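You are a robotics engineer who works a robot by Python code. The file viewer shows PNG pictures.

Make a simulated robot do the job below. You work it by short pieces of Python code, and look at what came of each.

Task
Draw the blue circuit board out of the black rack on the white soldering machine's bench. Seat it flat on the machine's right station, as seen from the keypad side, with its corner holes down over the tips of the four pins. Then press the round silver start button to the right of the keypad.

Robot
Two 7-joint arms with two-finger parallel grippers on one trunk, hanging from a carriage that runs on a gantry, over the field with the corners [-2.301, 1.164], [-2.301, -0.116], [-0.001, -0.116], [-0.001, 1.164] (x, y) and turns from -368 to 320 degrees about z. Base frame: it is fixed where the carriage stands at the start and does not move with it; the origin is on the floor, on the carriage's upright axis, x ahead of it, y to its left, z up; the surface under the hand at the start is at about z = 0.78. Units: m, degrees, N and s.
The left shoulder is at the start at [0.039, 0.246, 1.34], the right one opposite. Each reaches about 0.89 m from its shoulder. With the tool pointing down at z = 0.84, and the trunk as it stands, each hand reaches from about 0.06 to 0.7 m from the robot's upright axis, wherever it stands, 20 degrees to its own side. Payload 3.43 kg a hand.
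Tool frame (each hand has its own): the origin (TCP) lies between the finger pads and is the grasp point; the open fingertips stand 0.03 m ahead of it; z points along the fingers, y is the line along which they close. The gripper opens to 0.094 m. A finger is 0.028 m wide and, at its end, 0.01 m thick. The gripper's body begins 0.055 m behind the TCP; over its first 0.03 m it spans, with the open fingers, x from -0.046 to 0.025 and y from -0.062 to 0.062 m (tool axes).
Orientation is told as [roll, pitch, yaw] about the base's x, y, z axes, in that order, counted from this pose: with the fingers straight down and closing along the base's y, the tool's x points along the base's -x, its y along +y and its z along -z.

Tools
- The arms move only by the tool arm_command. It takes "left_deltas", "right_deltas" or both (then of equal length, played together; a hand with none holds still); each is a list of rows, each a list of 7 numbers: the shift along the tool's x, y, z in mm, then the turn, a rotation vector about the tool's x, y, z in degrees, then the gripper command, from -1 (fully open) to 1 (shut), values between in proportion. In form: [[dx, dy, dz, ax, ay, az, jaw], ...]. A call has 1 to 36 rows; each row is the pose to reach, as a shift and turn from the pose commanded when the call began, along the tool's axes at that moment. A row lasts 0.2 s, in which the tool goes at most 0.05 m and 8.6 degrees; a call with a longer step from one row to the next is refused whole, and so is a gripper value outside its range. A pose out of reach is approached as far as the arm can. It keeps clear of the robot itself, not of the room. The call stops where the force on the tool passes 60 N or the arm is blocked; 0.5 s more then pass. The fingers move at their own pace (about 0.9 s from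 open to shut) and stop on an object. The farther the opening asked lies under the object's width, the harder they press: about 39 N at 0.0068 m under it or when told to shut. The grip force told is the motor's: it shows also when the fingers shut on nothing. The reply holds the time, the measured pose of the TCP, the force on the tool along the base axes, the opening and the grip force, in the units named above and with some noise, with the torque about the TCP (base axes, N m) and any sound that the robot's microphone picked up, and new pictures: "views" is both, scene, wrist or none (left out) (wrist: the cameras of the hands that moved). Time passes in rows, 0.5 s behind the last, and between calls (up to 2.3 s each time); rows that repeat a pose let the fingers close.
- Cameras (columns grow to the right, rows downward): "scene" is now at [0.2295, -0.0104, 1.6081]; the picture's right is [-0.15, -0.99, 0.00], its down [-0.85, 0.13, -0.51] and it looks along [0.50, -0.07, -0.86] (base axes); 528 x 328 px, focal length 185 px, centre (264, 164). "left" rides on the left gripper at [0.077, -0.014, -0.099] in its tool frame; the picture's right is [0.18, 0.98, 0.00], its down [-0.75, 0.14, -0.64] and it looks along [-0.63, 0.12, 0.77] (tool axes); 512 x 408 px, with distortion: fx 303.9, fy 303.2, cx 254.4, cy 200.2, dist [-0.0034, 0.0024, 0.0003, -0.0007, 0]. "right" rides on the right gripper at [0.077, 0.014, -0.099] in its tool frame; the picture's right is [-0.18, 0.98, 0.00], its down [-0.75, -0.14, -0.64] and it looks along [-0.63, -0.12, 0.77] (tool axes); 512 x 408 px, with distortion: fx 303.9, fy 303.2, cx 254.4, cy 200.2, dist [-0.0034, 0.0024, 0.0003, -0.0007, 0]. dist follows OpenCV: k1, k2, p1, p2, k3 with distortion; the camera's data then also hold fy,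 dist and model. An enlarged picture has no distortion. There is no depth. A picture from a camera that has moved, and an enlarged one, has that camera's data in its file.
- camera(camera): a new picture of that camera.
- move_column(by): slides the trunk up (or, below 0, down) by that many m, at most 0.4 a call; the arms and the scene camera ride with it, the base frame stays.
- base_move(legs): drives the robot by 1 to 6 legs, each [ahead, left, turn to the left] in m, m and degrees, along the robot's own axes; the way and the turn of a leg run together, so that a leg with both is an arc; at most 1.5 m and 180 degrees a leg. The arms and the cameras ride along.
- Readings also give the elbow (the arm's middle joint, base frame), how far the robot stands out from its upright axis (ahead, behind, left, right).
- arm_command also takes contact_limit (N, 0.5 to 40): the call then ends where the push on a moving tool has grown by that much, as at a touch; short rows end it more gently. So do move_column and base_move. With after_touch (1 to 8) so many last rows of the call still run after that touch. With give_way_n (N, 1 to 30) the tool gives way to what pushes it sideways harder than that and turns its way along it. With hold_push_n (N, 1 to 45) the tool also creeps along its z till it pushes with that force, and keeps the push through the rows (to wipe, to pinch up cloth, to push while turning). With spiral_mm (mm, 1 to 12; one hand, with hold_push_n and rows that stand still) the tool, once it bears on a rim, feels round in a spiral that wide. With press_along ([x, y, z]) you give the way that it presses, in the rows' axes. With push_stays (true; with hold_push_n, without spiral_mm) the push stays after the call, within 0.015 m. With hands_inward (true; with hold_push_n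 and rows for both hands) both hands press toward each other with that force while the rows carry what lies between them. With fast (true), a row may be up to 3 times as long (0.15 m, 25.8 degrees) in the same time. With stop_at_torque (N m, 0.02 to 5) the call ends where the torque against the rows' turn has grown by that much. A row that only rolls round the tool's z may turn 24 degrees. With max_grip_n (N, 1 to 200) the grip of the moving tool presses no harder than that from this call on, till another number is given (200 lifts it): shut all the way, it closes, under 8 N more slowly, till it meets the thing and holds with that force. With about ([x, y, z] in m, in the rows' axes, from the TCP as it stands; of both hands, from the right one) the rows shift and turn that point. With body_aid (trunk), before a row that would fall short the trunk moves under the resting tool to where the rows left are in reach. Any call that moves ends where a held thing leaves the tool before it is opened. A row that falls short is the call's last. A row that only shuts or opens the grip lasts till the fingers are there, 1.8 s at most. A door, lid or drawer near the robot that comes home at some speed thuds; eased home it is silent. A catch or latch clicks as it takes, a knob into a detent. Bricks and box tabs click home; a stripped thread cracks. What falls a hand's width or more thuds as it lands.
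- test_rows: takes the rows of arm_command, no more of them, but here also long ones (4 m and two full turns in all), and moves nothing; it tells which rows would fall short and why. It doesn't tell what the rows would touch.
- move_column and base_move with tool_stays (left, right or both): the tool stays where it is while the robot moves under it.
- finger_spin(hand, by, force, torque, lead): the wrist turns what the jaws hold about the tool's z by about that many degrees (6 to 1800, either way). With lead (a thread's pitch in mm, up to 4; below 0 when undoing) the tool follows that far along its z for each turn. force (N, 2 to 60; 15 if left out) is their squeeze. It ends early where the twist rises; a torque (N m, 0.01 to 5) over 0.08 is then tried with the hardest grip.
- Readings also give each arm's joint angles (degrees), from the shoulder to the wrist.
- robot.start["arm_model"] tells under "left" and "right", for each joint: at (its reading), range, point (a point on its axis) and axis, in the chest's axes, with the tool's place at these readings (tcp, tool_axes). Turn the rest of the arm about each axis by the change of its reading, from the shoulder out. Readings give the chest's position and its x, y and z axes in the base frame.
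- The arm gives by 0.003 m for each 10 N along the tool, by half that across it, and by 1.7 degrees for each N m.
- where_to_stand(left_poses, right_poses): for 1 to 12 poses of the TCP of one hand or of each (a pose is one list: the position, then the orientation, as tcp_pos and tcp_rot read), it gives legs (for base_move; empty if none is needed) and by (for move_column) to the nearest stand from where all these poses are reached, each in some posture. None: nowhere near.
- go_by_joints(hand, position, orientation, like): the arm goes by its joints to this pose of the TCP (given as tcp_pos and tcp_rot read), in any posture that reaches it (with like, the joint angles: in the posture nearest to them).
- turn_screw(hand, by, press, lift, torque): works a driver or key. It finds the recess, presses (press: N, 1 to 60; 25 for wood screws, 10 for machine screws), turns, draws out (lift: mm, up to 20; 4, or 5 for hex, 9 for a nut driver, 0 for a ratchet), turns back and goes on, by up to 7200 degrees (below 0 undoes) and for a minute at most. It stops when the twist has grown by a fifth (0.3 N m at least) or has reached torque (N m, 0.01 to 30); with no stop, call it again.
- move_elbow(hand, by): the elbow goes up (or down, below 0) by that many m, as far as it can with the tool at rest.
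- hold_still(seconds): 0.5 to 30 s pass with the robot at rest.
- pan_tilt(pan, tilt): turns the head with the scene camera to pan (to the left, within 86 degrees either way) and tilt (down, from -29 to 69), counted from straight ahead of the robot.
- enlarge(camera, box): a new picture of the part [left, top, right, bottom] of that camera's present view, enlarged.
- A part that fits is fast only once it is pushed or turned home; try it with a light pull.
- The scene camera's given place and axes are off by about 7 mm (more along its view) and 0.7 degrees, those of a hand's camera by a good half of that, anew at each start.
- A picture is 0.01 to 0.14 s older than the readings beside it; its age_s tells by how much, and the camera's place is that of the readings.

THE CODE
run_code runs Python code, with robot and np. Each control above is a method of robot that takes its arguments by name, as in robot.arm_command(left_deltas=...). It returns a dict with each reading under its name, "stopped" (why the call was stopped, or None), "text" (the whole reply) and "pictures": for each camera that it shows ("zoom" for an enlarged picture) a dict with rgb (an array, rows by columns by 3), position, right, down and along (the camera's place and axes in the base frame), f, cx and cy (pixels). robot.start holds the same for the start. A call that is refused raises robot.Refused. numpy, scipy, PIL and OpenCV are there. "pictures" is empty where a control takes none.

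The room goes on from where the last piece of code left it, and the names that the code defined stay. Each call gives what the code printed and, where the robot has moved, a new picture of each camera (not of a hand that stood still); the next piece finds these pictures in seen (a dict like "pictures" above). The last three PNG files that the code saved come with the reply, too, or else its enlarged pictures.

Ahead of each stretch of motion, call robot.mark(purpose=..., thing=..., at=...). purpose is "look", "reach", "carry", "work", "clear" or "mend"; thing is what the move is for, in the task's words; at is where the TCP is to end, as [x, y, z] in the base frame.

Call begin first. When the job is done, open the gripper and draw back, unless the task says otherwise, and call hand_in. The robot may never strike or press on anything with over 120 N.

Request:
begin()

```text
The code runs in /workdir/runs/start0.
time_s: 0.0
left_tcp_pos: [0.5741, 0.0318, 1.0005]
left_tcp_rot: [0.1, 0.0, -0.1]
left_force: [-0.1, -0.7, -0.2]
left_torque: [0.04, -0.02, -0.03]
left_finger_gap: 0.0941
left_grip_force: 0.0
left_joint angles: [35.1, -12.8, -18.1, 74.2, 1.1, -111.2, 21.0]
left_elbow: [0.2515, 0.1625, 1.0862]
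right_tcp_pos: [0.4652, -0.4255, 1.2677]
right_tcp_rot: [-0.1, 0.0, 0.0]
right_force: [-0.2, 0.1, 0.3]
right_torque: [0.01, -0.01, 0.03]
right_finger_gap: 0.0939
right_grip_force: 0.1
right_joint angles: [-22.4, 139.3, 18.5, 98.6, -68.4, 41.9, 125.2]
right_elbow: [0.1668, -0.4614, 1.5721]
trunk travel left (down, up): [-0.493, 0.288]
robot x, y, heading: [-0.0024, -0.0005, 0.2]
stands out: [0.626, 0.094, 0.315, 0.54]
chest position: [-0.0006, -0.0006, 1.3395]
chest axes: [[1.0, 0.0, 0.0], [0.0, 1.0, 0.0], [0.0, 0.0, 1.0]]
head pan, tilt: [-8.4, 59.4]
at 0 s; pictures: scene, right, left
```

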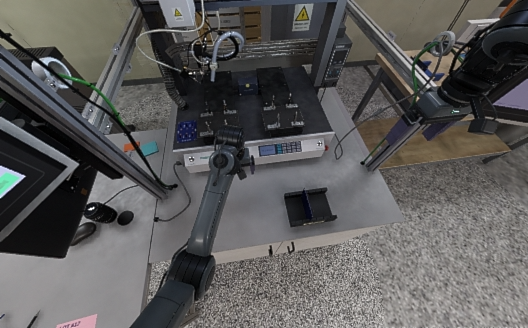

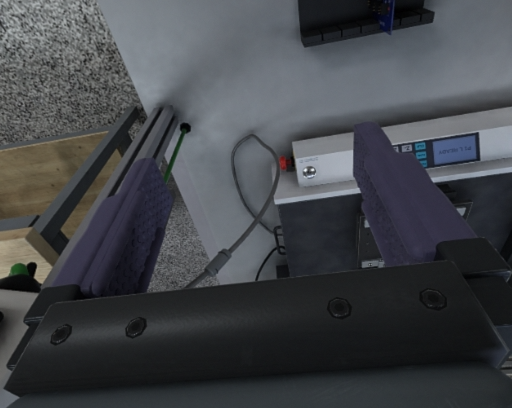

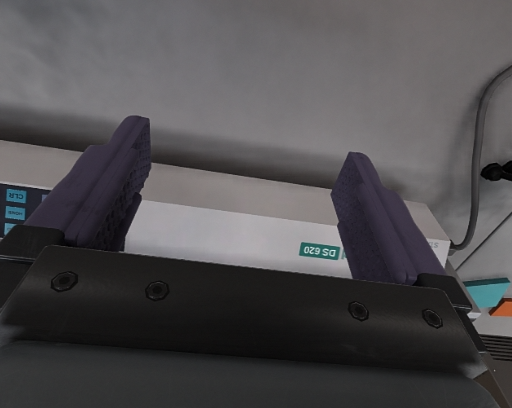

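```python
import json
from PIL import Image
print(robot.start.keys())
for k,v in robot.start['pictures'].items():
    print(k,{a:b for a,b in v.items() if a!='rgb'})
print(robot.start['arm_model'])
def save(p,name):
    Image.fromarray(p['rgb']).save(name)
z1=robot.enlarge(camera='scene',box=[160,40,360,190])['pictures']['zoom']; save(z1,'z1.png')
z2=robot.enlarge(camera='scene',box=[270,175,350,235])['pictures']['zoom']; save(z2,'z2.png')
z3=robot.enlarge(camera='scene',box=[245,80,325,140])['pictures']['zoom']; save(z3,'z3.png')
print({a:b for a,b in z1.items() if a!='rgb'}, z1['rgb'].shape)
```

```text
dict_keys(['stopped', 'text', 'time_s', 'left_tcp_pos', 'left_tcp_rot', 'left_force', 'left_torque', 'left_finger_gap', 'left_grip_force', 'left_joint angles', 'left_elbow', 'right_tcp_pos', 'right_tcp_rot', 'right_force', 'right_torque', 'right_finger_gap', 'right_grip_force', 'right_joint angles', 'right_elbow', 'trunk travel left (down, up)', 'robot x, y, heading', 'stands out', 'chest position', 'chest axes', 'head pan, tilt', 'pictures', 'arm_model'])
scene {'position': array([ 0.2295, -0.0104,  1.6081]), 'right': array([-0.1454, -0.9894,  0.    ]), 'down': array([-0.8518,  0.1252, -0.5086]), 'along': array([ 0.5032, -0.074 , -0.861 ]), 'f': 184.9, 'cx': 264.0, 'cy': 164.0, 'age_s': 0.049}
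right {'position': array([ 0.3883, -0.412 ,  1.3657]), 'right': array([0.1833, 0.983 , 0.0017]), 'down': array([ 0.7532, -0.1415,  0.6424]), 'along': array([ 0.6317, -0.1164, -0.7664]), 'f': 303.9, 'cx': 254.4, 'cy': 200.2, 'fy': 303.2, 'dist': array([-0.0034,  0.0024,  0.0003, -0.0007,  0.    ]), 'model': 'radial', 'age_s': 0.044}
left {'position': array([0.4989, 0.018 , 1.0997]), 'right': array([-1.816e-01,  9.834e-01, -1.000e-04]), 'down': array([0.7546, 0.1394, 0.6412]), 'along': array([ 0.6306,  0.1163, -0.7673]), 'f': 303.9, 'cx': 254.4, 'cy': 200.2, 'fy': 303.2, 'dist': array([-0.0034,  0.0024,  0.0003, -0.0007,  0.    ]), 'model': 'radial', 'age_s': 0.028}
{'left': {'at': [35.08, -12.76, -18.12, 74.18, 1.11, -111.23, 21.01], 'range': [[-66.0, 170.0], [-23.0, 147.0], [-147.0, 147.0], [2.0, 144.0], [-84.0, 84.0], [-115.0, 115.0], [-172.0, 172.0]], 'point': [[0.04, 0.1732, 0.0], [0.04, 0.2462, 0.0], [0.097, 0.2237, -0.0811], [0.253, 0.1619, -0.2516], [0.5078, 0.0581, -0.1783], [0.5759, 0.032, -0.15], [0.5759, 0.032, -0.205]], 'axis': [[0.0, -1.0, 0.0], [0.8184, 0.0, 0.5747], [-0.5605, 0.2209, 0.7982], [-0.3752, -0.9269, -0.007], [-0.338, 0.1298, 0.9322], [-0.3584, -0.9336, 0.0001], [0.0001, 0.0, 1.0]], 'slides': [False, False, False, False, False, False, False], 'tcp': [0.5759, 0.032, -0.34], 'tool_axes': [[-1.0, -0.0001, 0.0001], [-0.0001, 1.0, 0.0], [-0.0001, 0.0, -1.0]]}, 'right': {'at': [-22.38, 139.32, 18.48, 98.61, -68.43, 41.92, 125.17], 'range': [[-66.0, 170.0], [-23.0, 147.0], [-147.0, 147.0], [2.0, 144.0], [-84.0, 84.0], [-115.0, 115.0], [-172.0, 172.0]], 'point': [[0.04, -0.1732, 0.0], [0.04, -0.2462, 0.0], [0.0693, -0.3124, 0.0713], [0.1677, -0.4595, 0.2323], [0.4363, -0.3837, 0.1759], [0.4664, -0.4263, 0.1177], [0.4664, -0.4263, 0.0627]], 'axis': [[0.0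, -1.0, 0.0], [-0.9247, 0.0, 0.3807], [0.2887, -0.6519, 0.7012], [-0.0578, 0.7192, 0.6924], [0.4285, -0.6086, 0.6679], [0.8174, 0.5761, 0.0006], [0.0003, 0.0005, -1.0]], 'slides': [False, False, False, False, False, False, False], 'tcp': [0.4665, -0.4262, -0.0723], 'tool_axes': [[-1.0, -0.0001, -0.0003], [-0.0001, 1.0, 0.0005], [0.0003, 0.0005, -1.0]]}}
{'position': array([ 0.2295, -0.0104,  1.6081]), 'right': array([-0.1454, -0.9894,  0.    ]), 'down': array([-0.8518,  0.1252, -0.5086]), 'along': array([ 0.5032, -0.074 , -0.861 ]), 'f': 404.4, 'cx': 272.7, 'cy': 271.1, 'age_s': 0.049} (328, 528, 3)
at 0 s; pictures: z1.png, z2.png, z3.png
```

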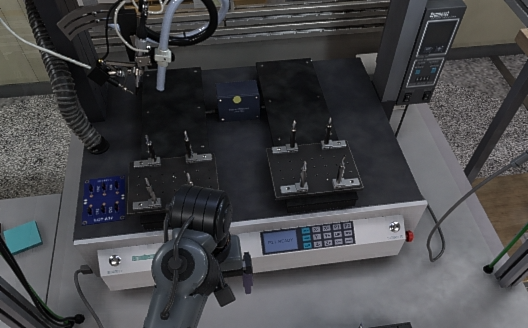

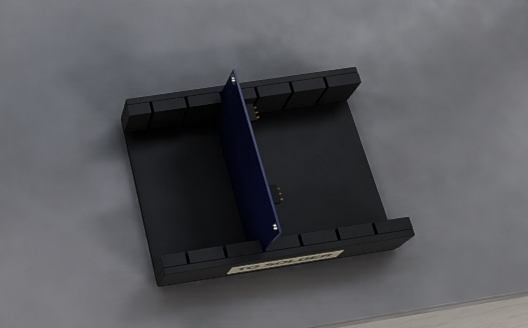

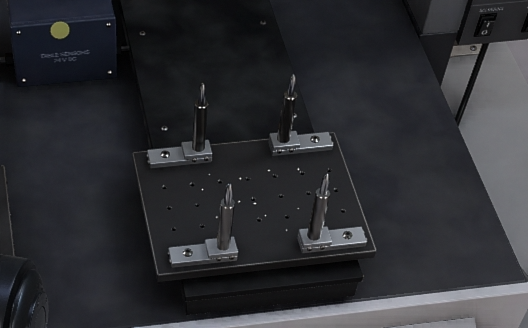

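```python
def zoom(cam,box,name=None):
    p=robot.enlarge(camera=cam,box=box)['pictures']['zoom']
    if name: save(p,name)
    return p
z4=zoom('scene',[165,110,225,150],'z4.png')
z5=zoom('right',[290,0,450,80],'z5.png')
z6=zoom('right',[260,100,512,290],'z6.png')
for z in (z2,z3,z4,z5,z6): print({a:b for a,b in z.items() if a!='rgb'}, z['rgb'].shape)
```

```text
{'position': array([ 0.2295, -0.0104,  1.6081]), 'right': array([-0.1454, -0.9894,  0.    ]), 'down': array([-0.8518,  0.1252, -0.5086]), 'along': array([ 0.5032, -0.074 , -0.861 ]), 'f': 1011.0, 'cx': 12.5, 'cy': -60.1, 'age_s': 0.049} (328, 528, 3)
{'position': array([ 0.2295, -0.0104,  1.6081]), 'right': array([-0.1454, -0.9894,  0.    ]), 'down': array([-0.8518,  0.1252, -0.5086]), 'along': array([ 0.5032, -0.074 , -0.861 ]), 'f': 1011.0, 'cx': 149.2, 'cy': 459.2, 'age_s': 0.049} (328, 528, 3)
{'position': array([ 0.2295, -0.0104,  1.6081]), 'right': array([-0.1454, -0.9894,  0.    ]), 'down': array([-0.8518,  0.1252, -0.5086]), 'along': array([ 0.5032, -0.074 , -0.861 ]), 'f': 1516.5, 'cx': 829.8, 'cy': 442.8, 'age_s': 0.049} (328, 528, 3)
{'position': array([ 0.3883, -0.412 ,  1.3657]), 'right': array([0.1833, 0.983 , 0.0017]), 'down': array([ 0.7532, -0.1415,  0.6424]), 'along': array([ 0.6317, -0.1164, -0.7664]), 'f': 968.7, 'cx': -113.7, 'cy': 666.9, 'age_s': 0.044} (410, 512, 3)
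{'position': array([ 0.3883, -0.412 ,  1.3657]), 'right': array([0.1833, 0.983 , 0.0017]), 'down': array([ 0.7532, -0.1415,  0.6424]), 'along': array([ 0.6317, -0.1164, -0.7664]), 'f': 615.4, 'cx': -11.5, 'cy': 215.4, 'age_s': 0.044} (410, 512, 3)
at 0 s; pictures: z4.png, z5.png, z6.png
```

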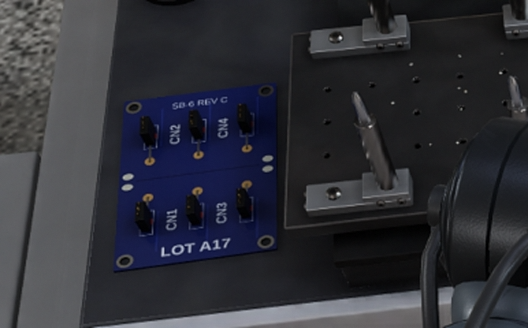

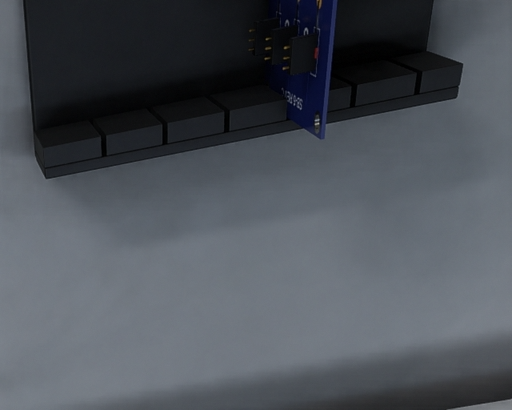

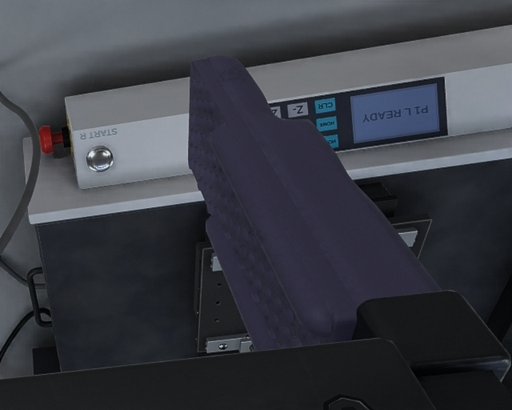

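```python
import cv2
from scipy.spatial.transform import Rotation as Rot
np.set_printoptions(precision=4,suppress=True)
def ray(p,u,v):
    if 'dist' in p and p.get('dist') is not None:
        K=np.array([[p['f'],0,p['cx']],[0,p.get('fy',p['f']),p['cy']],[0,0,1]])
        x,y=cv2.undistortPoints(np.array([[[u,v]]],float),K,np.array(p['dist'],float))[0,0]
    else:
        x=(u-p['cx'])/p['f']; y=(v-p['cy'])/p.get('fy',p['f'])
    d=x*np.array(p['right'])+y*np.array(p['down'])+np.array(p['along'])
    return np.array(p['position'],float), d/np.linalg.norm(d)
def onz(p,u,v,z):
    o,d=ray(p,u,v); return o+d*(z-o[2])/d[2]
def tri(*obs):
    A=np.zeros((3,3));b=np.zeros(3);rs=[]
    for p,u,v in obs:
        o,d=ray(p,u,v);M=np.eye(3)-np.outer(d,d);A+=M;b+=M@o;rs.append((o,M))
    x=np.linalg.solve(A,b)
    return x,[float(np.linalg.norm(M@(x-o))) for o,M in rs]
def proj(p,X):
    d=np.array(X)-p['position']; z=d@p['along']
    return np.array([p['cx']+p['f']*(d@p['right'])/z, p['cy']+p.get('fy',p['f'])*(d@p['down'])/z])
def big(p,name,s=2):
    im=Image.fromarray(p['rgb']); im.resize((im.width*s,im.height*s),Image.LANCZOS).save(name)
print('board far top corner',tri((z2,233,70),(z5,325,138)))
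print('rack far right top',tri((z2,358,68),(z5,44,168)))
print('rack far left top',tri((z2,124,98),(z5,461,86)))
print('button',tri((z1,394,228),(z6,99,158)))
print('machine top front right corner',tri((z1,427,202),(z6,29,223)))
za=zoom('scene',[280,183,335,228]); big(za,'za.png')
zb=zoom('scene',[259,88,311,136]); big(zb,'zb.png')
zc=zoom('scene',[296,126,346,160]); big(zc,'zc.png')
for z in (za,zb,zc): print({a:b for a,b in z.items() if a!='rgb'}, z['rgb'].shape)
```

```text
board far top corner (array([ 0.5225, -0.2301,  0.8639]), [0.0021742353737919727, 0.0021742353737921345])
rack far right top (array([ 0.5276, -0.3527,  0.8087]), [0.0003832805386292651, 0.00038328053862922185])
rack far left top (array([ 0.5269, -0.1482,  0.8159]), [0.0006520915862697198, 0.0006520915862697889])
button (array([ 0.7446, -0.3673,  0.862 ]), [0.005032770545980692, 0.005032770545980592])
machine top front right corner (array([ 0.7764, -0.4433,  0.9051]), [0.006523743379766029, 0.006523743379766095])
{'position': array([ 0.2295, -0.0104,  1.6081]), 'right': array([-0.1454, -0.9894,  0.    ]), 'down': array([-0.8518,  0.1252, -0.5086]), 'along': array([ 0.5032, -0.074 , -0.861 ]), 'f': 1348.0, 'cx': -53.1, 'cy': -138.5, 'age_s': 0.049} (328, 528, 3)
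{'position': array([ 0.2295, -0.0104,  1.6081]), 'right': array([-0.1454, -0.9894,  0.    ]), 'down': array([-0.8518,  0.1252, -0.5086]), 'along': array([ 0.5032, -0.074 , -0.861 ]), 'f': 1263.8, 'cx': 120.5, 'cy': 519.3, 'age_s': 0.049} (328, 528, 3)
{'position': array([ 0.2295, -0.0104,  1.6081]), 'right': array([-0.1454, -0.9894,  0.    ]), 'down': array([-0.8518,  0.1252, -0.5086]), 'along': array([ 0.5032, -0.074 , -0.861 ]), 'f': 1784.1, 'cx': -285.9, 'cy': 366.6, 'age_s': 0.049} (328, 528, 3)
at 0 s; pictures: za.png, zb.png, zc.png
```

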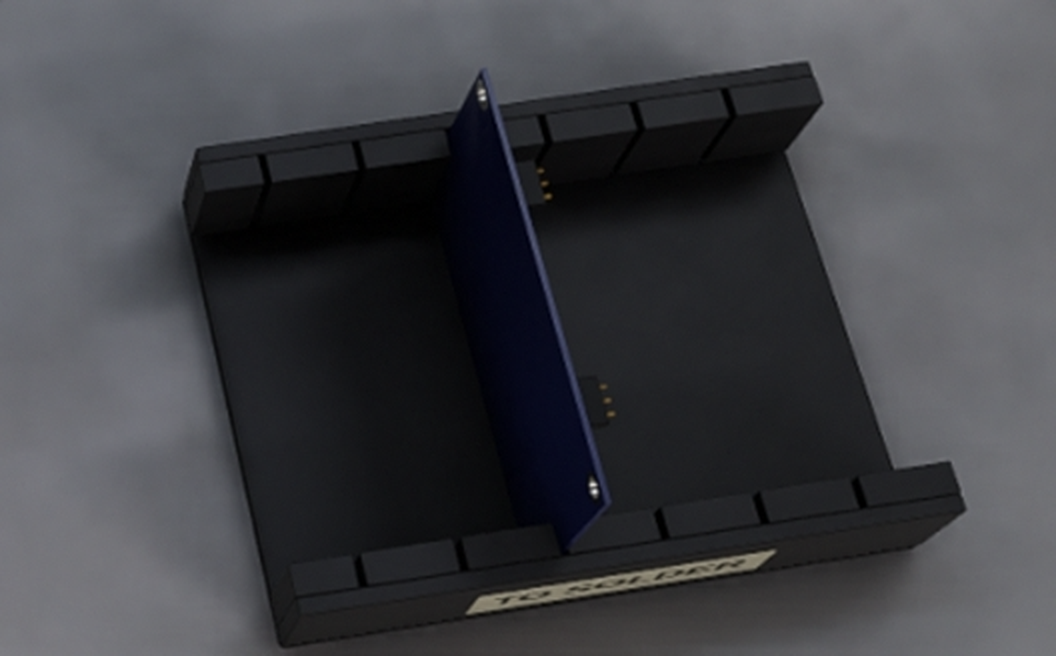

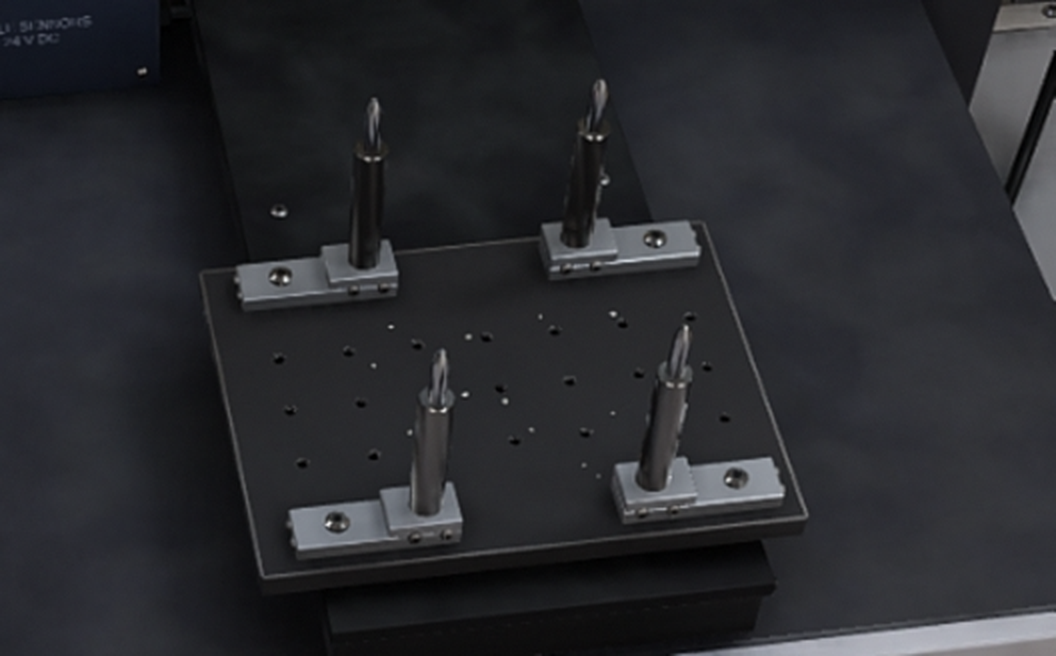

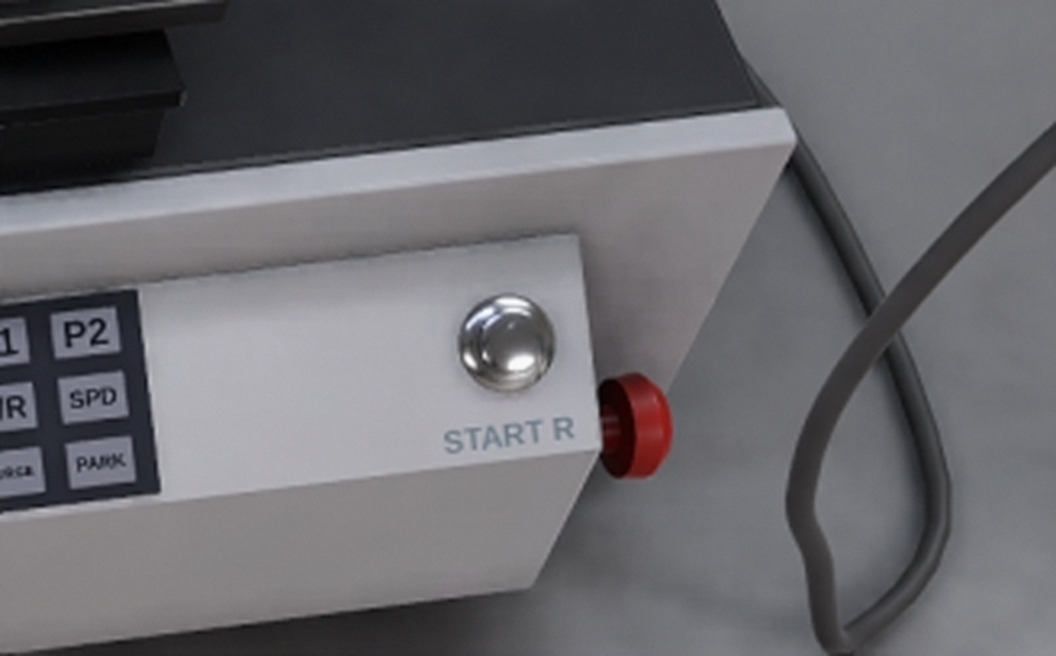

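```python
tips=[(374,98),(600,80),(443,349),(686,324)]
sh=[(370,150),(594,129),(436,400),(676,372)]
ba=[(364,262),(577,240),(427,508),(655,483)]
for zt in (0.98,1.0,1.02,1.04):
    P=[onz(zb,u/2,v/2,zt) for u,v in tips]
    print(zt,P, [np.linalg.norm(P[a]-P[b]).round(4) for a,b in ((0,1),(2,3),(0,2),(1,3))])
    # heights of shoulder and base
    for L in (sh,ba):
        hs=[]
        for (u,v),p in zip(L,P):
            o,d=ray(zb,u/2,v/2); t=((p-o)[:2]@d[:2])/(d[:2]@d[:2]); hs.append((o+t*d)[2])
        print('   ',np.array(hs))
# sample board
for zt in (0.9,0.91):
    C=[onz(z4,u,v,zt) for u,v in [(125,100),(277,83),(114,272),(277,250)]]
    H=[onz(z4,u,v,zt) for u,v in [(133,107),(266,91),(124,261),(266,242)]]
    print(C,[np.linalg.norm(C[a]-C[b]).round(4) for a,b in ((0,1),(2,3),(0,2),(1,3))],[np.linalg.norm(H[a]-H[b]).round(4) for a,b in ((0,1),(2,3),(0,2),(1,3))])
for zt in (0.86,0.87,0.88):
    a=onz(za,484/2,69/2,zt);b=onz(za,609/2,502/2,zt);print(a,b,np.linalg.norm(a-b))
print([onz(za,u/2,v/2,0.812) for u,v in [(197,149),(808,62),(966,510),(291,616)]])
zd=zoom('scene',[130,0,370,150]); big(zd,'zd.png')
ze=zoom('scene',[330,0,528,200]); big(ze,'ze.png')
zf=zoom('right',[345,0,425,50]); big(zf,'zf.png')
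```

```text
0.98 [array([ 0.9893, -0.1718,  0.98  ]), array([ 0.9869, -0.2567,  0.98  ]), array([ 0.8591, -0.1732,  0.98  ]), array([ 0.8587, -0.2588,  0.98  ])] [np.float64(0.0849), np.float64(0.0855), np.float64(0.1301), np.float64(0.1282)]
    [0.9563 0.9578 0.9558 0.9574]
    [0.9015 0.9038 0.9006 0.9012]
1.0 [array([ 0.9651, -0.1667,  1.    ]), array([ 0.9627, -0.2489,  1.    ]), array([ 0.8391, -0.168 ,  1.    ]), array([ 0.8386, -0.2508,  1.    ])] [np.float64(0.0822), np.float64(0.0828), np.float64(0.126), np.float64(0.1241)]
    [0.977  0.9785 0.9765 0.9781]
    [0.924  0.9262 0.9231 0.9237]
1.02 [array([ 0.9409, -0.1616,  1.02  ]), array([ 0.9386, -0.241 ,  1.02  ]), array([ 0.819 , -0.1629,  1.02  ]), array([ 0.8186, -0.2429,  1.02  ])] [np.float64(0.0795), np.float64(0.0801), np.float64(0.1219), np.float64(0.12)]
    [0.9978 0.9992 0.9973 0.9988]
    [0.9465 0.9486 0.9456 0.9462]
1.04 [array([ 0.9167, -0.1564,  1.04  ]), array([ 0.9145, -0.2332,  1.04  ]), array([ 0.799 , -0.1577,  1.04  ]), array([ 0.7986, -0.235 ,  1.04  ])] [np.float64(0.0768), np.float64(0.0774), np.float64(0.1177), np.float64(0.116)]
    [1.0185 1.0199 1.0181 1.0195]
    [0.969  0.9711 0.9682 0.9687]
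[array([0.954 , 0.3289, 0.9   ]), array([0.9548, 0.2354, 0.9   ]), array([0.8178, 0.3234, 0.9   ]), array([0.8204, 0.2303, 0.9   ])] [np.float64(0.0936), np.float64(0.0931), np.float64(0.1363), np.float64(0.1345)] [np.float64(0.0816), np.float64(0.0814), np.float64(0.1222), np.float64(0.1217)]
[array([0.9438, 0.3242, 0.91  ]), array([0.9445, 0.2319, 0.91  ]), array([0.8095, 0.3187, 0.91  ]), array([0.812 , 0.2269, 0.91  ])] [np.float64(0.0923), np.float64(0.0918), np.float64(0.1344), np.float64(0.1326)] [np.float64(0.0804), np.float64(0.0803), np.float64(0.1205), np.float64(0.12)]
[ 0.5219 -0.2321  0.86  ] [ 0.3917 -0.2333  0.86  ] 0.13024216194937044
[ 0.518  -0.2292  0.87  ] [ 0.3895 -0.2303  0.87  ] 0.1285011893260665
[ 0.5141 -0.2262  0.88  ] [ 0.3873 -0.2273  0.88  ] 0.12676021670276263
[array([ 0.5274, -0.1504,  0.812 ]), array([ 0.528 , -0.3493,  0.812 ]), array([ 0.3846, -0.3503,  0.812 ]), array([ 0.3839, -0.1483,  0.812 ])]
at 0 s; pictures: zd.png, ze.png, zf.png
```

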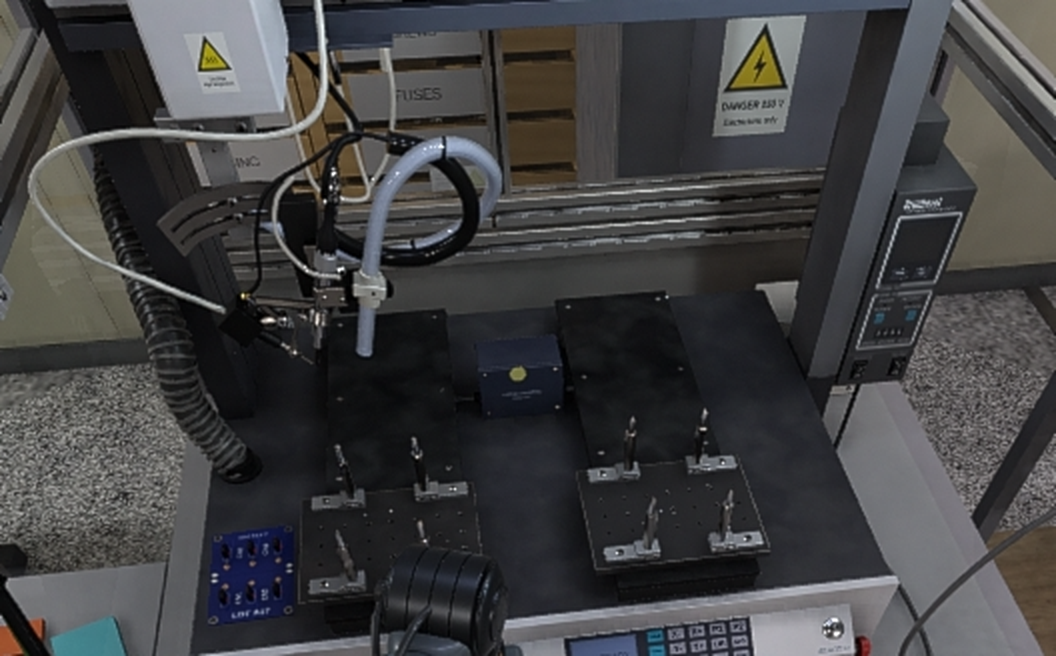

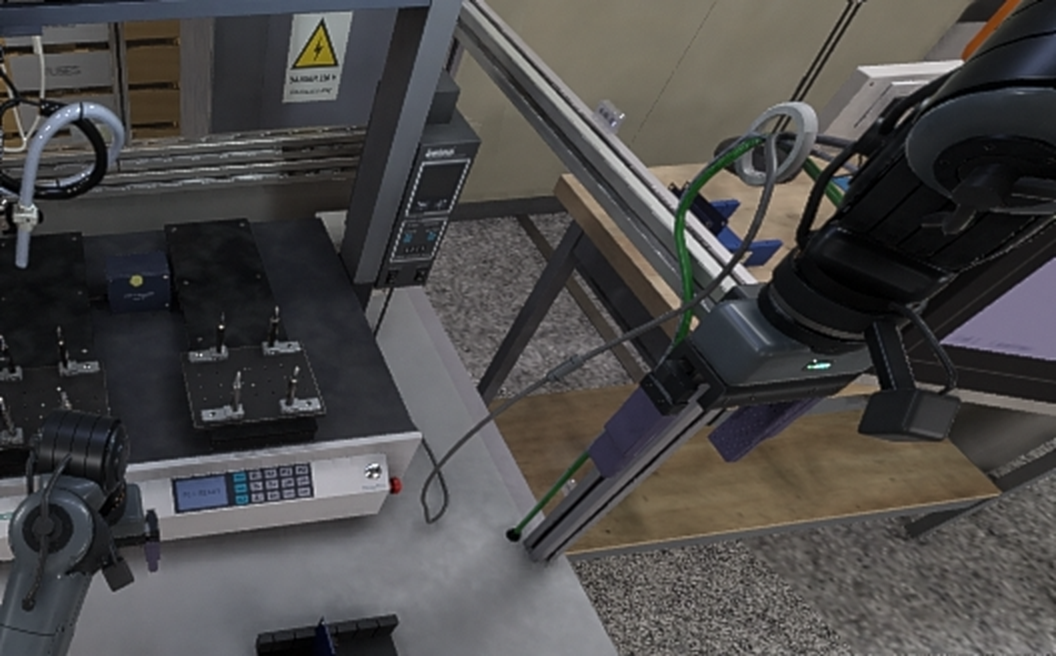

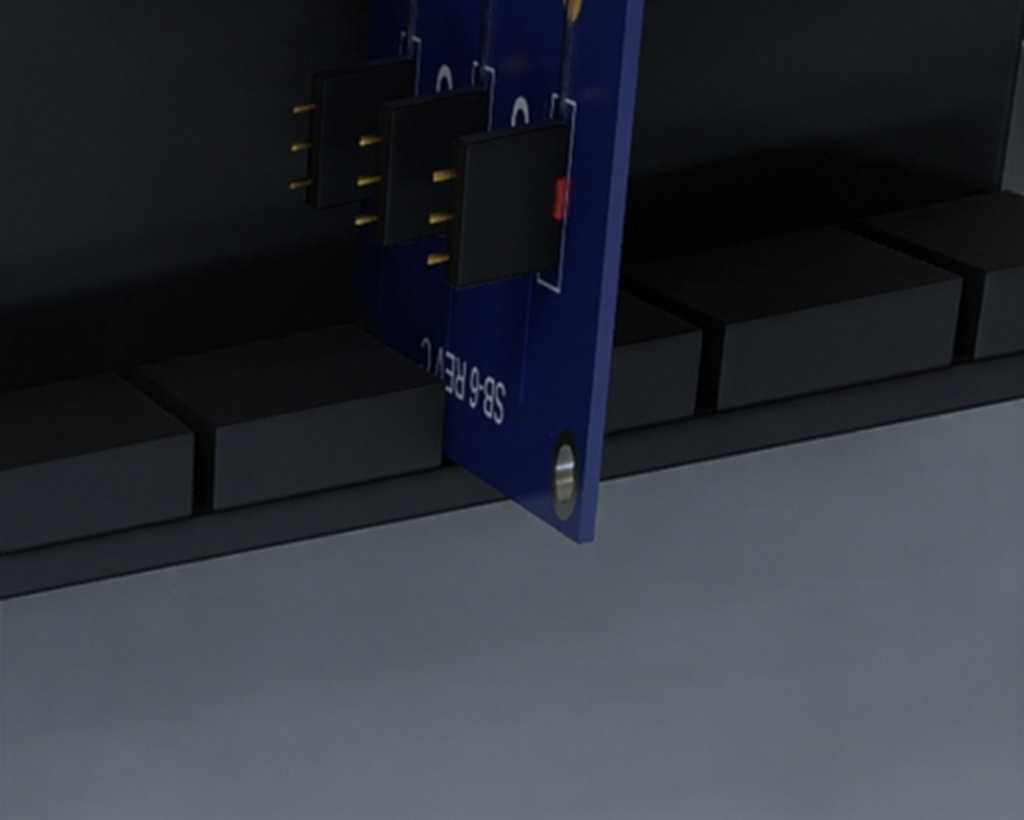

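```python
S0=robot.start['pictures']['scene']
zg=zoom('scene',[230,170,420,290]); big(zg,'zg.png')
zh=zoom('scene',[190,115,280,195]); big(zh,'zh.png')
zi=zoom('scene',[171,117,203,146]); big(zi,'zi.png')
print([onz(S0,u,v,0.78) for u,v in [(150,262),(403,222),(300,238),(367,169)]])
AM=robot.start['arm_model']
def fk(side,q,chest=np.array([-0.0006,-0.0006,1.3395]),Rc=np.eye(3)):
    m=AM[side];R=np.eye(3);t=np.zeros(3);pts=[]
    for i in range(7):
        p=np.array(m['point'][i]);a=np.array(m['axis'][i]);a=a/np.linalg.norm(a)
        pts.append(R@p+t)
        Ri=Rot.from_rotvec(a*np.radians(q[i]-m['at'][i])).as_matrix()
        t=t+R@(p-Ri@p);R=R@Ri
    T=R@np.array(m['tcp'])+t; A=R@np.array(m['tool_axes']).T
    return chest+Rc@T,Rc@A,np.array([chest+Rc@p for p in pts])
print(fk('right',AM['right']['at']))
print(fk('right',[0]*7))
print(fk('right',[0,0,0,90,0,0,0]))
```

```text
[array([0.3331, 0.4308, 0.78  ]), array([ 0.3323, -0.6421,  0.78  ]), array([ 0.3337, -0.1788,  0.78  ]), array([ 0.6074, -0.599 ,  0.78  ])]
(array([ 0.4659, -0.4268,  1.2672]), array([[-1.    , -0.0001,  0.0003],
       [-0.0001,  1.    ,  0.0005],
       [-0.0003,  0.0005, -1.    ]]), array([[ 0.0394, -0.1738,  1.3395],
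       [ 0.0394, -0.2468,  1.3395],
       [ 0.0687, -0.313 ,  1.4108],
       [ 0.1671, -0.4601,  1.5718],
       [ 0.4357, -0.3843,  1.5154],
       [ 0.4658, -0.4269,  1.4572],
       [ 0.4658, -0.4269,  1.4022]]))
(array([ 0.0395, -0.2466,  0.4495]), array([[-1.    ,  0.0001, -0.    ],
       [ 0.0001,  1.    ,  0.0003],
       [ 0.    ,  0.0003, -1.    ]]), array([[ 0.0394, -0.1738,  1.3395],
       [ 0.0394, -0.2468,  1.3395],
       [ 0.0394, -0.2468,  1.2379],
       [ 0.0707, -0.2468,  1.0007],
       [ 0.0394, -0.2467,  0.7177],
       [ 0.0394, -0.2468,  0.6395],
       [ 0.0394, -0.2467,  0.5845]]))
(array([ 0.6218, -0.2467,  0.9695]), array([[-0.    , -0.0001,  1.    ],
       [ 0.0001,  1.    ,  0.0001],
       [-1.    ,  0.0001, -0.    ]]), array([[ 0.0394, -0.1738,  1.3395],
       [ 0.0394, -0.2468,  1.3395],
       [ 0.0394, -0.2468,  1.2379],
       [ 0.0707, -0.2468,  1.0007],
       [ 0.3537, -0.2468,  0.9694],
       [ 0.4318, -0.2468,  0.9695],
       [ 0.4868, -0.2468,  0.9694]]))
at 0 s; pictures: zg.png, zh.png, zi.png
```

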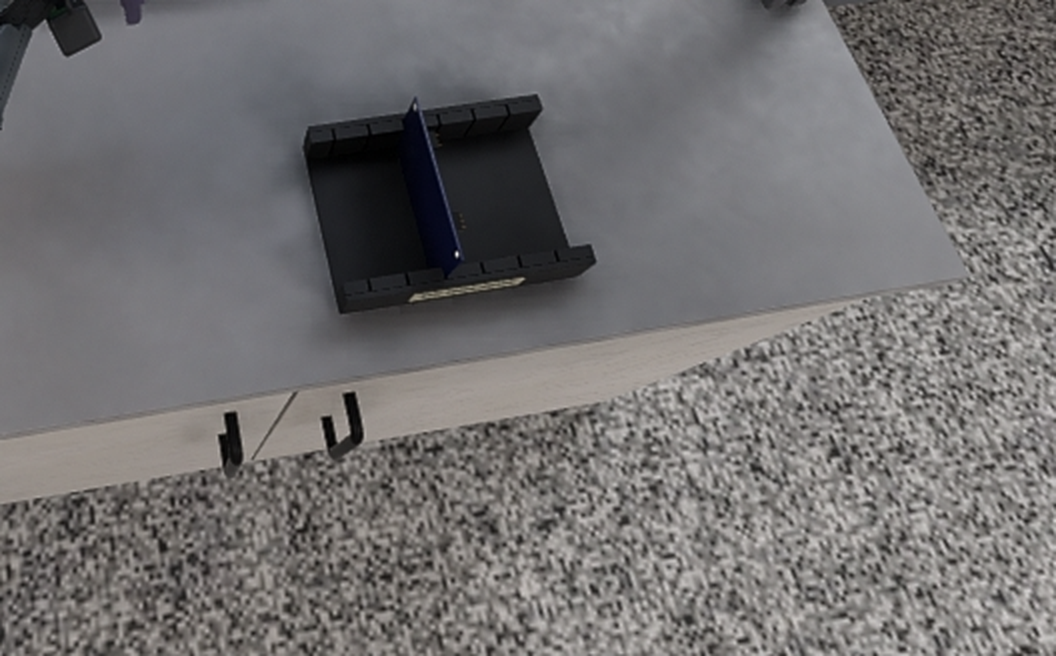

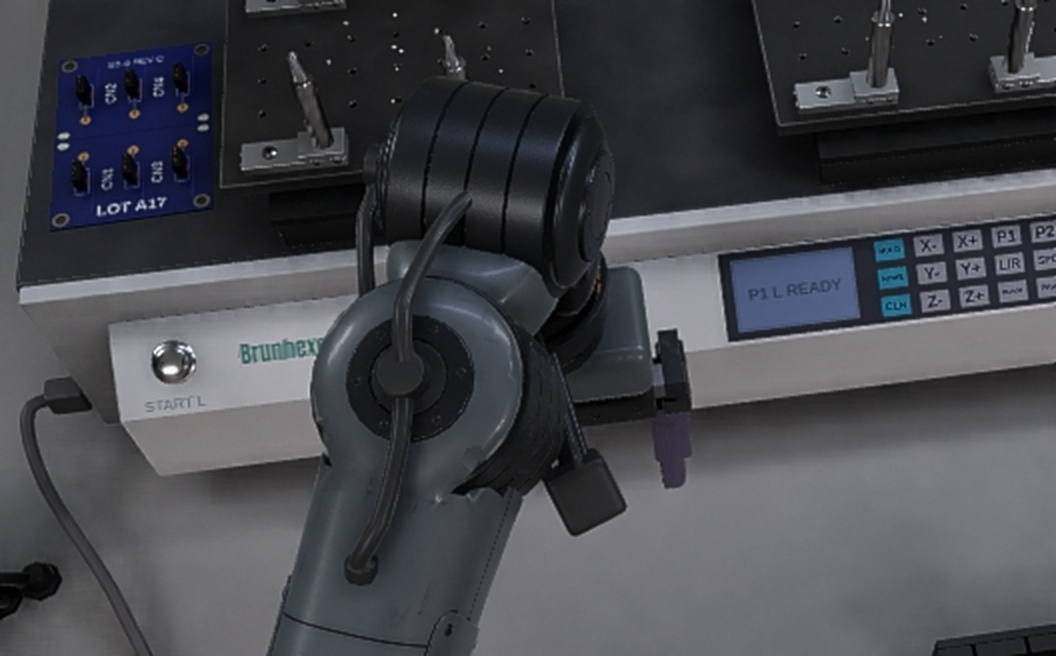

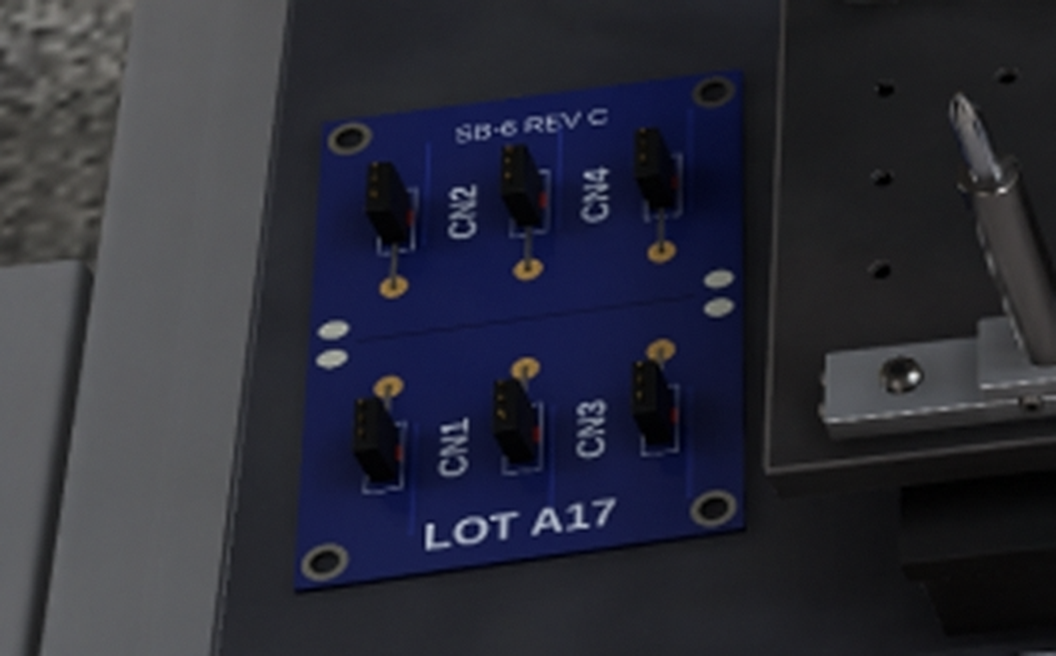

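```python
src=np.float32([(324,122),(745,69),(745,528),(295,591)])/2
Hm=cv2.getPerspectiveTransform(src,np.float32([(0,0),(90,0),(90,130),(0,130)]))
def bm(u,v): return cv2.perspectiveTransform(np.float32([[[u/2,v/2]]]),Hm)[0,0]
for n,pt in dict(h1=(349,138),h2=(712,92),h3=(714,508),h4=(325,562),hd1=(385,482),hd2=(525,463),hd3=(660,443),sil=(383,491),hdf=(397,241),pad=(389,386),pad2=(394,287)).items(): print(n,bm(*pt))
S=np.array([[6,0,30],[0,6,30],[0,0,1.]])
Image.fromarray(cv2.warpPerspective(zi['rgb'],S@Hm,(600,840),flags=cv2.INTER_CUBIC)).save('rect.png')
from scipy.optimize import least_squares
def Rt(t):  # tool at the rack, tilted t below level, pointing +x, camera below
    t=np.radians(t); return np.array([[-np.sin(t),0,-np.cos(t)],[0,1,0],[np.cos(t),0,-np.sin(t)]]).T
RX=lambda a:Rot.from_euler('x',a,degrees=True).as_matrix()
RY=lambda a:Rot.from_euler('y',a,degrees=True).as_matrix()
RZ=lambda a:Rot.from_euler('z',a,degrees=True).as_matrix()
R0=np.diag([-1.,1,-1])
def rpy2R(r): return Rot.from_euler('xyz',r,degrees=True).as_matrix()@R0
def R2rpy(R): return Rot.from_matrix(R@R0).as_euler('xyz',degrees=True)
def ik(side,P,R,q0,dz=0,w=1e-4):
    rg=np.array(AM[side]['range'])
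    ch=np.array([-0.0006,-0.0006,1.3395+dz])
    def f(q):
        T,A,_=fk(side,q,ch)
        return np.r_[(T-P)*10,Rot.from_matrix(A@R.T).as_rotvec(),w*(q-q0)]
    s=least_squares(f,np.clip(q0,rg[:,0]+1,rg[:,1]-1),bounds=(rg[:,0],rg[:,1]))
    T,A,pts=fk(side,s.x,ch)
    return s.x.round(1),round(float(np.linalg.norm(T-P)),4),pts[3],pts[5]
qn=np.array([0,20,0,80,0,0,0.])
for t in (10,20,30):
    for dz in (0,-0.1):
        print(t,dz,'grasp',ik('right',np.array([0.382,-0.23,0.84]),Rt(t),qn,dz))
        print(t,dz,'place',ik('right',np.array([0.815,-0.19,0.995]),RX(-90)@Rt(t),qn,dz))
for t in (15,25):
    print(robot.where_to_stand(right_poses=[[0.382,-0.23,0.84,*R2rpy(Rt(t))],[0.815,-0.19,0.995,*R2rpy(RX(-90)@Rt(t))]])['text'])
```

```text
h1 [5.5167 5.7058]
h2 [82.8812  5.6786]
h3 [ 83.699  123.5292]
h4 [  5.6372 123.4846]
hd1 [ 16.8361 104.3754]
hd2 [ 45.0988 104.4267]
hd3 [ 72.5764 104.0205]
sil [ 16.5232 106.7229]
hdf [16.8146 37.656 ]
pad [16.6677 78.3143]
pad2 [16.6712 50.7204]
10 0 grasp (array([-33.8,   4.2,  -7.5, 101.3,   8.8,  12.6,   2.8]), 0.0, array([-0.1231, -0.2678,  1.0413]), array([ 0.1949, -0.2301,  0.8729]))
10 0 place (array([ 47.3,  -5.2, -27.3,  23.7,  31.6,   9.2, -65.1]), 0.0, array([ 0.3052, -0.202 ,  1.1319]), array([ 0.6279, -0.1571,  0.9951]))
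10 -0.1 grasp (array([-39.7,   6.8,  -8.6, 121.1,  10.8,  -1.1,   1.5]), 0.0, array([-0.1519, -0.2825,  0.9604]), array([ 0.1949, -0.2301,  0.8729]))
10 -0.1 place (array([ 43.3,   5.1, -36.5,  53.6,  32.3, -14.6, -66.5]), 0.0, array([ 0.2901, -0.2584,  1.0098]), array([ 0.6279, -0.1571,  0.9951]))
20 0 grasp (array([-34.7,   5.4,  -8.1, 107.4,   9.2,  -2.5,   2.8]), 0.0, array([-0.1274, -0.2746,  1.0442]), array([ 0.2034, -0.2301,  0.9049]))
20 0 place (array([  54.3,  -14.8,   26.3,   13.8,   15.9,   33.1, -111.6]), 0.0001, array([ 0.3248, -0.1738,  1.1693]), array([ 0.6363, -0.1252,  0.9951]))
20 -0.1 grasp (array([-39.2,   7.5,  -8.8, 126.1,  11.2, -16.4,   1. ]), 0.0, array([-0.1493, -0.2864,  0.9592]), array([ 0.2034, -0.2301,  0.9049]))
20 -0.1 place (array([ 47.2,  -2.6, -35.3,  42.8,  43.8, -13.5, -70. ]), 0.0, array([ 0.3045, -0.2132,  1.0289]), array([ 0.6364, -0.1251,  0.9951]))
30 0 grasp (array([-34.1,   6.4,  -8.5, 112.2,   9.4, -17.8,   2.9]), 0.0, array([-0.1241, -0.2801,  1.043 ]), array([ 0.2174, -0.2301,  0.935 ]))
30 0 place (array([  58. ,  -16. ,   55.9,   10.3,    0.2,   41.2, -141.5]), 0.005, array([ 0.3308, -0.1781,  1.1778]), array([ 0.6413, -0.1053,  1.0055]))
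30 -0.1 grasp (array([-37. ,   8. ,  -9. , 129.9,  11.8, -32.3,   0.5]), 0.0, array([-0.1385, -0.2892,  0.9526]), array([ 0.2174, -0.2301,  0.935 ]))
30 -0.1 place (array([ 57.7, -16.2, -12.4,  18.9,  50.6,   6.1, -79.4]), 0.0, array([ 0.3291, -0.1456,  1.0926]), array([ 0.6504, -0.0951,  0.9951]))
legs: [[0.0, 0.0, 15.0]]
by: -0.2
legs: [[0.0, 0.0, 30.0]]
by: -0.1
at 0 s; pictures: scene, rect.png
```

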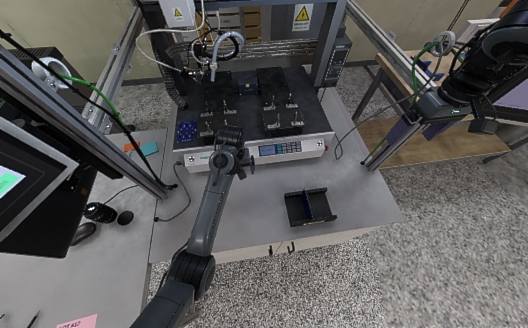

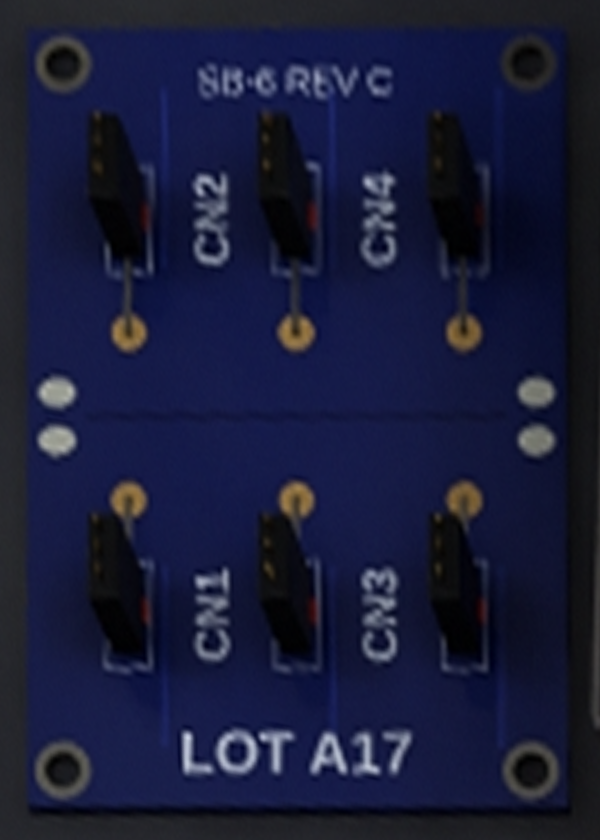

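```python
from scipy.spatial.transform import Slerp
def jaw(gap): return float(np.clip(1-2*gap/0.094,-1,1))
def row(P0,Ra,P,R,j):
    return [*(Ra.T@(np.array(P)-P0)*1000).tolist(),*np.degrees(Rot.from_matrix(Ra.T@R).as_rotvec()).tolist(),float(j)]
def seg(Pa,Ra,Pb,Rb,n,ease=True):
    out=[];rv=Rot.from_matrix(Ra.T@Rb).as_rotvec()
    for i in range(1,n+1):
        s=i/n
        if ease: s=0.5*s+0.5*(3*s*s-2*s**3)
        out.append((np.array(Pa)+(np.array(Pb)-Pa)*s,Ra@Rot.from_rotvec(rv*s).as_matrix()))
    return out
P0=np.array(robot.start['right_tcp_pos']);Ra=rpy2R(robot.start['right_tcp_rot'])
Rg=Rt(5);Rp=RX(-90)@Rg
Ppre=np.array([0.325,-0.23,0.845])
path=seg(P0,Ra,Ppre,Rg,16)+[(np.array([0.381,-0.23,0.838]),Rg),(np.array([0.381,-0.23,0.90]),Rg)]+seg(np.array([0.381,-0.23,0.90]),Rg,np.array([0.795,-0.19,1.05]),Rp,14)+[(np.array([0.795,-0.19,1.005]),Rp)]
r=robot.test_rows(right_deltas=[row(P0,Ra,P,R,0) for P,R in path]);print(r)
q0=np.array(AM['right']['at'])
for qn_ in ([-30,10,-10,100,10,15,0],[-30,30,-20,100,20,15,20],[-40,45,-20,100,20,15,40]):
    q1=ik('right',Ppre,Rg,np.array(qn_,float))[0];print(q1)
    for s in np.linspace(0,1,7):
        T,A,pts=fk('right',q0+(q1-q0)*s);print('  ',T,A[:,2],pts[3],pts[5])
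q=q0
for P,R in path:
    q,e,el,wr=ik('right',P,R,q);print(q,e,el)
```

```text
{'stopped': None, 'text': 'every row is in reach', 'every row is in reach': '', 'pictures': {}}
[-41.    6.2  -9.6 102.1  12.5  24.    4.4]
   [ 0.4659 -0.4268  1.2672] [ 0.0003  0.0005 -1.    ] [ 0.1671 -0.4601  1.5718] [ 0.4658 -0.4269  1.4572]
   [ 0.4581 -0.4479  1.1567] [ 0.0944  0.3706 -0.924 ] [ 0.1361 -0.5449  1.4719] [ 0.4401 -0.5183  1.3322]
   [ 0.437  -0.4349  1.0529] [ 0.2639  0.6401 -0.7215] [ 0.0829 -0.5839  1.3547] [ 0.3869 -0.5566  1.1899]
   [ 0.4095 -0.3966  0.9677] [ 0.4932  0.7401 -0.4572] [ 0.0144 -0.5711  1.2397] [ 0.3158 -0.5373  1.0545]
   [ 0.3804 -0.3443  0.9058] [ 0.7363  0.6413 -0.2158] [-0.0577 -0.5084  1.1449] [ 0.2405 -0.4662  0.9467]
   [ 0.3522 -0.2874  0.866 ] [ 0.9264  0.3685 -0.0768] [-0.1199 -0.4055  1.0842] [ 0.1762 -0.3574  0.8806]
   [ 0.3252 -0.2306  0.8449] [ 0.9962 -0.0001 -0.0868] [-0.1587 -0.2782  1.0646] [ 0.1359 -0.2306  0.8614]
[-37.1  17.7 -23.4 101.   31.3  21.2  14. ]
   [ 0.4659 -0.4268  1.2672] [ 0.0003  0.0005 -1.    ] [ 0.1671 -0.4601  1.5718] [ 0.4658 -0.4269  1.4572]
   [ 0.465  -0.4526  1.1578] [ 0.1157  0.3474 -0.9306] [ 0.1386 -0.5399  1.4809] [ 0.443  -0.5187  1.3346]
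   [ 0.4491 -0.4439  1.0532] [ 0.2948  0.6025 -0.7417] [ 0.0919 -0.5813  1.3734] [ 0.3931 -0.5584  1.1941]
   [ 0.4238 -0.4081  0.9661] [ 0.5211  0.7002 -0.488 ] [ 0.0324 -0.5786  1.2643] [ 0.3248 -0.5411  1.0588]
   [ 0.3934 -0.3554  0.9024] [ 0.7526  0.6102 -0.2473] [-0.0318 -0.5322  1.1685] [ 0.2504 -0.4714  0.9493]
   [ 0.3603 -0.2946  0.8626] [ 0.9306  0.3531 -0.0965] [-0.0909 -0.4483  1.0983] [ 0.1835 -0.3617  0.881 ]
   [ 0.3253 -0.2302  0.8451] [ 0.9963  0.0005 -0.0865] [-0.1347 -0.338   1.0617] [ 0.136  -0.2303  0.8615]
[-35.1  21.3 -28.5 100.5  37.5  19.7  17.1]
   [ 0.4659 -0.4268  1.2672] [ 0.0003  0.0005 -1.    ] [ 0.1671 -0.4601  1.5718] [ 0.4658 -0.4269  1.4572]
   [ 0.4675 -0.4551  1.1585] [ 0.125   0.3382 -0.9327] [ 0.1389 -0.5384  1.4839] [ 0.4437 -0.5194  1.3357]
   [ 0.4534 -0.4484  1.0538] [ 0.3091  0.587  -0.7483] [ 0.0943 -0.5802  1.3794] [ 0.3946 -0.5599  1.1959]
   [ 0.4288 -0.4136  0.9659] [ 0.5348  0.6824 -0.4983] [ 0.038  -0.5803  1.2722] [ 0.3272 -0.5433  1.0605]
   [ 0.398  -0.3606  0.9014] [ 0.7613  0.5948 -0.258 ] [-0.0227 -0.5387  1.1761] [ 0.2533 -0.4736  0.9504]
   [ 0.3629 -0.2978  0.8616] [ 0.9332  0.3441 -0.1036] [-0.0792 -0.4606  1.1029] [ 0.1856 -0.3632  0.8812]
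   [ 0.3247 -0.2299  0.8453] [ 0.9962 -0.0002 -0.0867] [-0.1227 -0.356   1.061 ] [ 0.1354 -0.2299  0.8617]
[-20.6 135.6  19.3 104.3 -66.3  36.2 129.7] 0.0 [ 0.1546 -0.4766  1.5624]
[-18.8 131.2  19.3 110.8 -63.8  29.  134.1] 0.0 [ 0.1417 -0.495   1.5486]
[-17.2 126.5  18.5 117.7 -61.1  20.4 138.2] 0.0 [ 0.1296 -0.5132  1.531 ]
[-16.1 121.8  16.7 124.8 -58.5  10.1 141.5] 0.0 [ 0.1197 -0.5301  1.5099]
[-16.1 117.   14.1 131.4 -55.5  -1.8 143.5] 0.0 [ 0.1131 -0.5451  1.4855]
[-18.1 112.3  11.  137.1 -51.6 -15.6 143.2] 0.0 [ 0.1102 -0.558   1.4575]
[-22.9 107.    8.  141.2 -45.2 -30.8 138.6] 0.0 [ 0.1081 -0.5696  1.4224]
[-29.6  97.9   3.8 143.1 -31.9 -45.8 122.6] 0.0 [ 0.0906 -0.5821  1.3666]
[-34.9  80.4  -6.7 142.4   1.5 -53.4  79.2] 0.0 [ 0.0304 -0.5802  1.2723]
[-34.5  59.2 -18.9 138.9  27.7 -45.4  38.7] 0.0 [-0.0394 -0.5326  1.1726]
[-35.1  49.2 -25.4 133.4  37.  -32.2  24.9] 0.0 [-0.0705 -0.4945  1.1337]
[-35.   43.1 -30.  126.7  40.9 -19.4  20.4] 0.0 [-0.0863 -0.4669  1.1125]
[-34.2  38.3 -33.3 119.4  43.3  -8.   19.3] 0.0 [-0.0944 -0.4432  1.096 ]
[-33.   34.  -35.7 112.1  45.    1.8  19.7] 0.0 [-0.0977 -0.4214  1.0816]
[-31.7  30.3 -37.2 105.2  46.5  10.   20.8] 0.0 [-0.098  -0.4013  1.0693]
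[-30.5  27.1 -38.   99.3  47.7  16.4  22.2] 0.0 [-0.0966 -0.3841  1.0595]
[-23.1  25.2 -36.8  94.6  43.9  13.   23. ] 0.0 [-0.0609 -0.374   1.0403]
[-26.5  30.  -36.2 108.5  44.5   5.5  18.2] 0.0 [-0.0729 -0.4001  1.0573]
[-23.9  29.7 -36.4 108.4  44.1   3.1  14.1] 0.0 [-0.0606 -0.3986  1.0519]
[-20.5  29.2 -36.7 108.   43.6   0.2   8.8] 0.0 [-0.0437 -0.396   1.0452]
[-16.3  28.5 -37.  107.1  43.1  -3.1   2.6] 0.0 [-0.0225 -0.3922  1.0382]
[-11.4  27.6 -37.5 105.5  42.4  -6.4  -4.2] 0.0 [ 0.0029 -0.3871  1.0317]
[ -5.9  26.6 -38.1 103.1  41.7  -9.6 -11.2] 0.0 [ 0.0318 -0.381   1.0269]
[ -0.   25.3 -38.9  99.9  41.  -12.4 -18.2] 0.0 [ 0.0635 -0.3741  1.0249]
[  6.1  24.  -40.   95.8  40.1 -14.7 -24.9] 0.0 [ 0.0967 -0.3664  1.0262]
[ 12.2  22.6 -41.2  90.9  39.2 -16.3 -31.1] 0.0 [ 0.1303 -0.3583  1.0312]
[ 18.3  21.2 -42.6  85.4  38.1 -17.3 -36.7] 0.0 [ 0.1628 -0.3493  1.0395]
[ 24.1  19.6 -44.1  79.3  37.  -17.6 -41.5] 0.0 [ 0.1934 -0.3397  1.0507]
[ 29.6  17.8 -45.7  72.9  35.8 -17.4 -45.5] 0.0 [ 0.221  -0.3293  1.0639]
[ 34.5  16.  -47.2  66.5  34.7 -16.7 -48.7] 0.0 [ 0.2451 -0.3183  1.0781]
[ 38.8  14.2 -48.6  60.3  33.6 -15.6 -51.2] 0.0 [ 0.2649 -0.3072  1.0919]
[ 42.1  12.5 -49.7  55.   32.8 -14.4 -52.8] 0.0 [ 0.2798 -0.297   1.104 ]
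[ 42.3   8.2 -49.9  43.8  34.2  -6.8 -50. ] 0.0 [ 0.2822 -0.2715  1.1024]
at 0 s; pictures: scene
```

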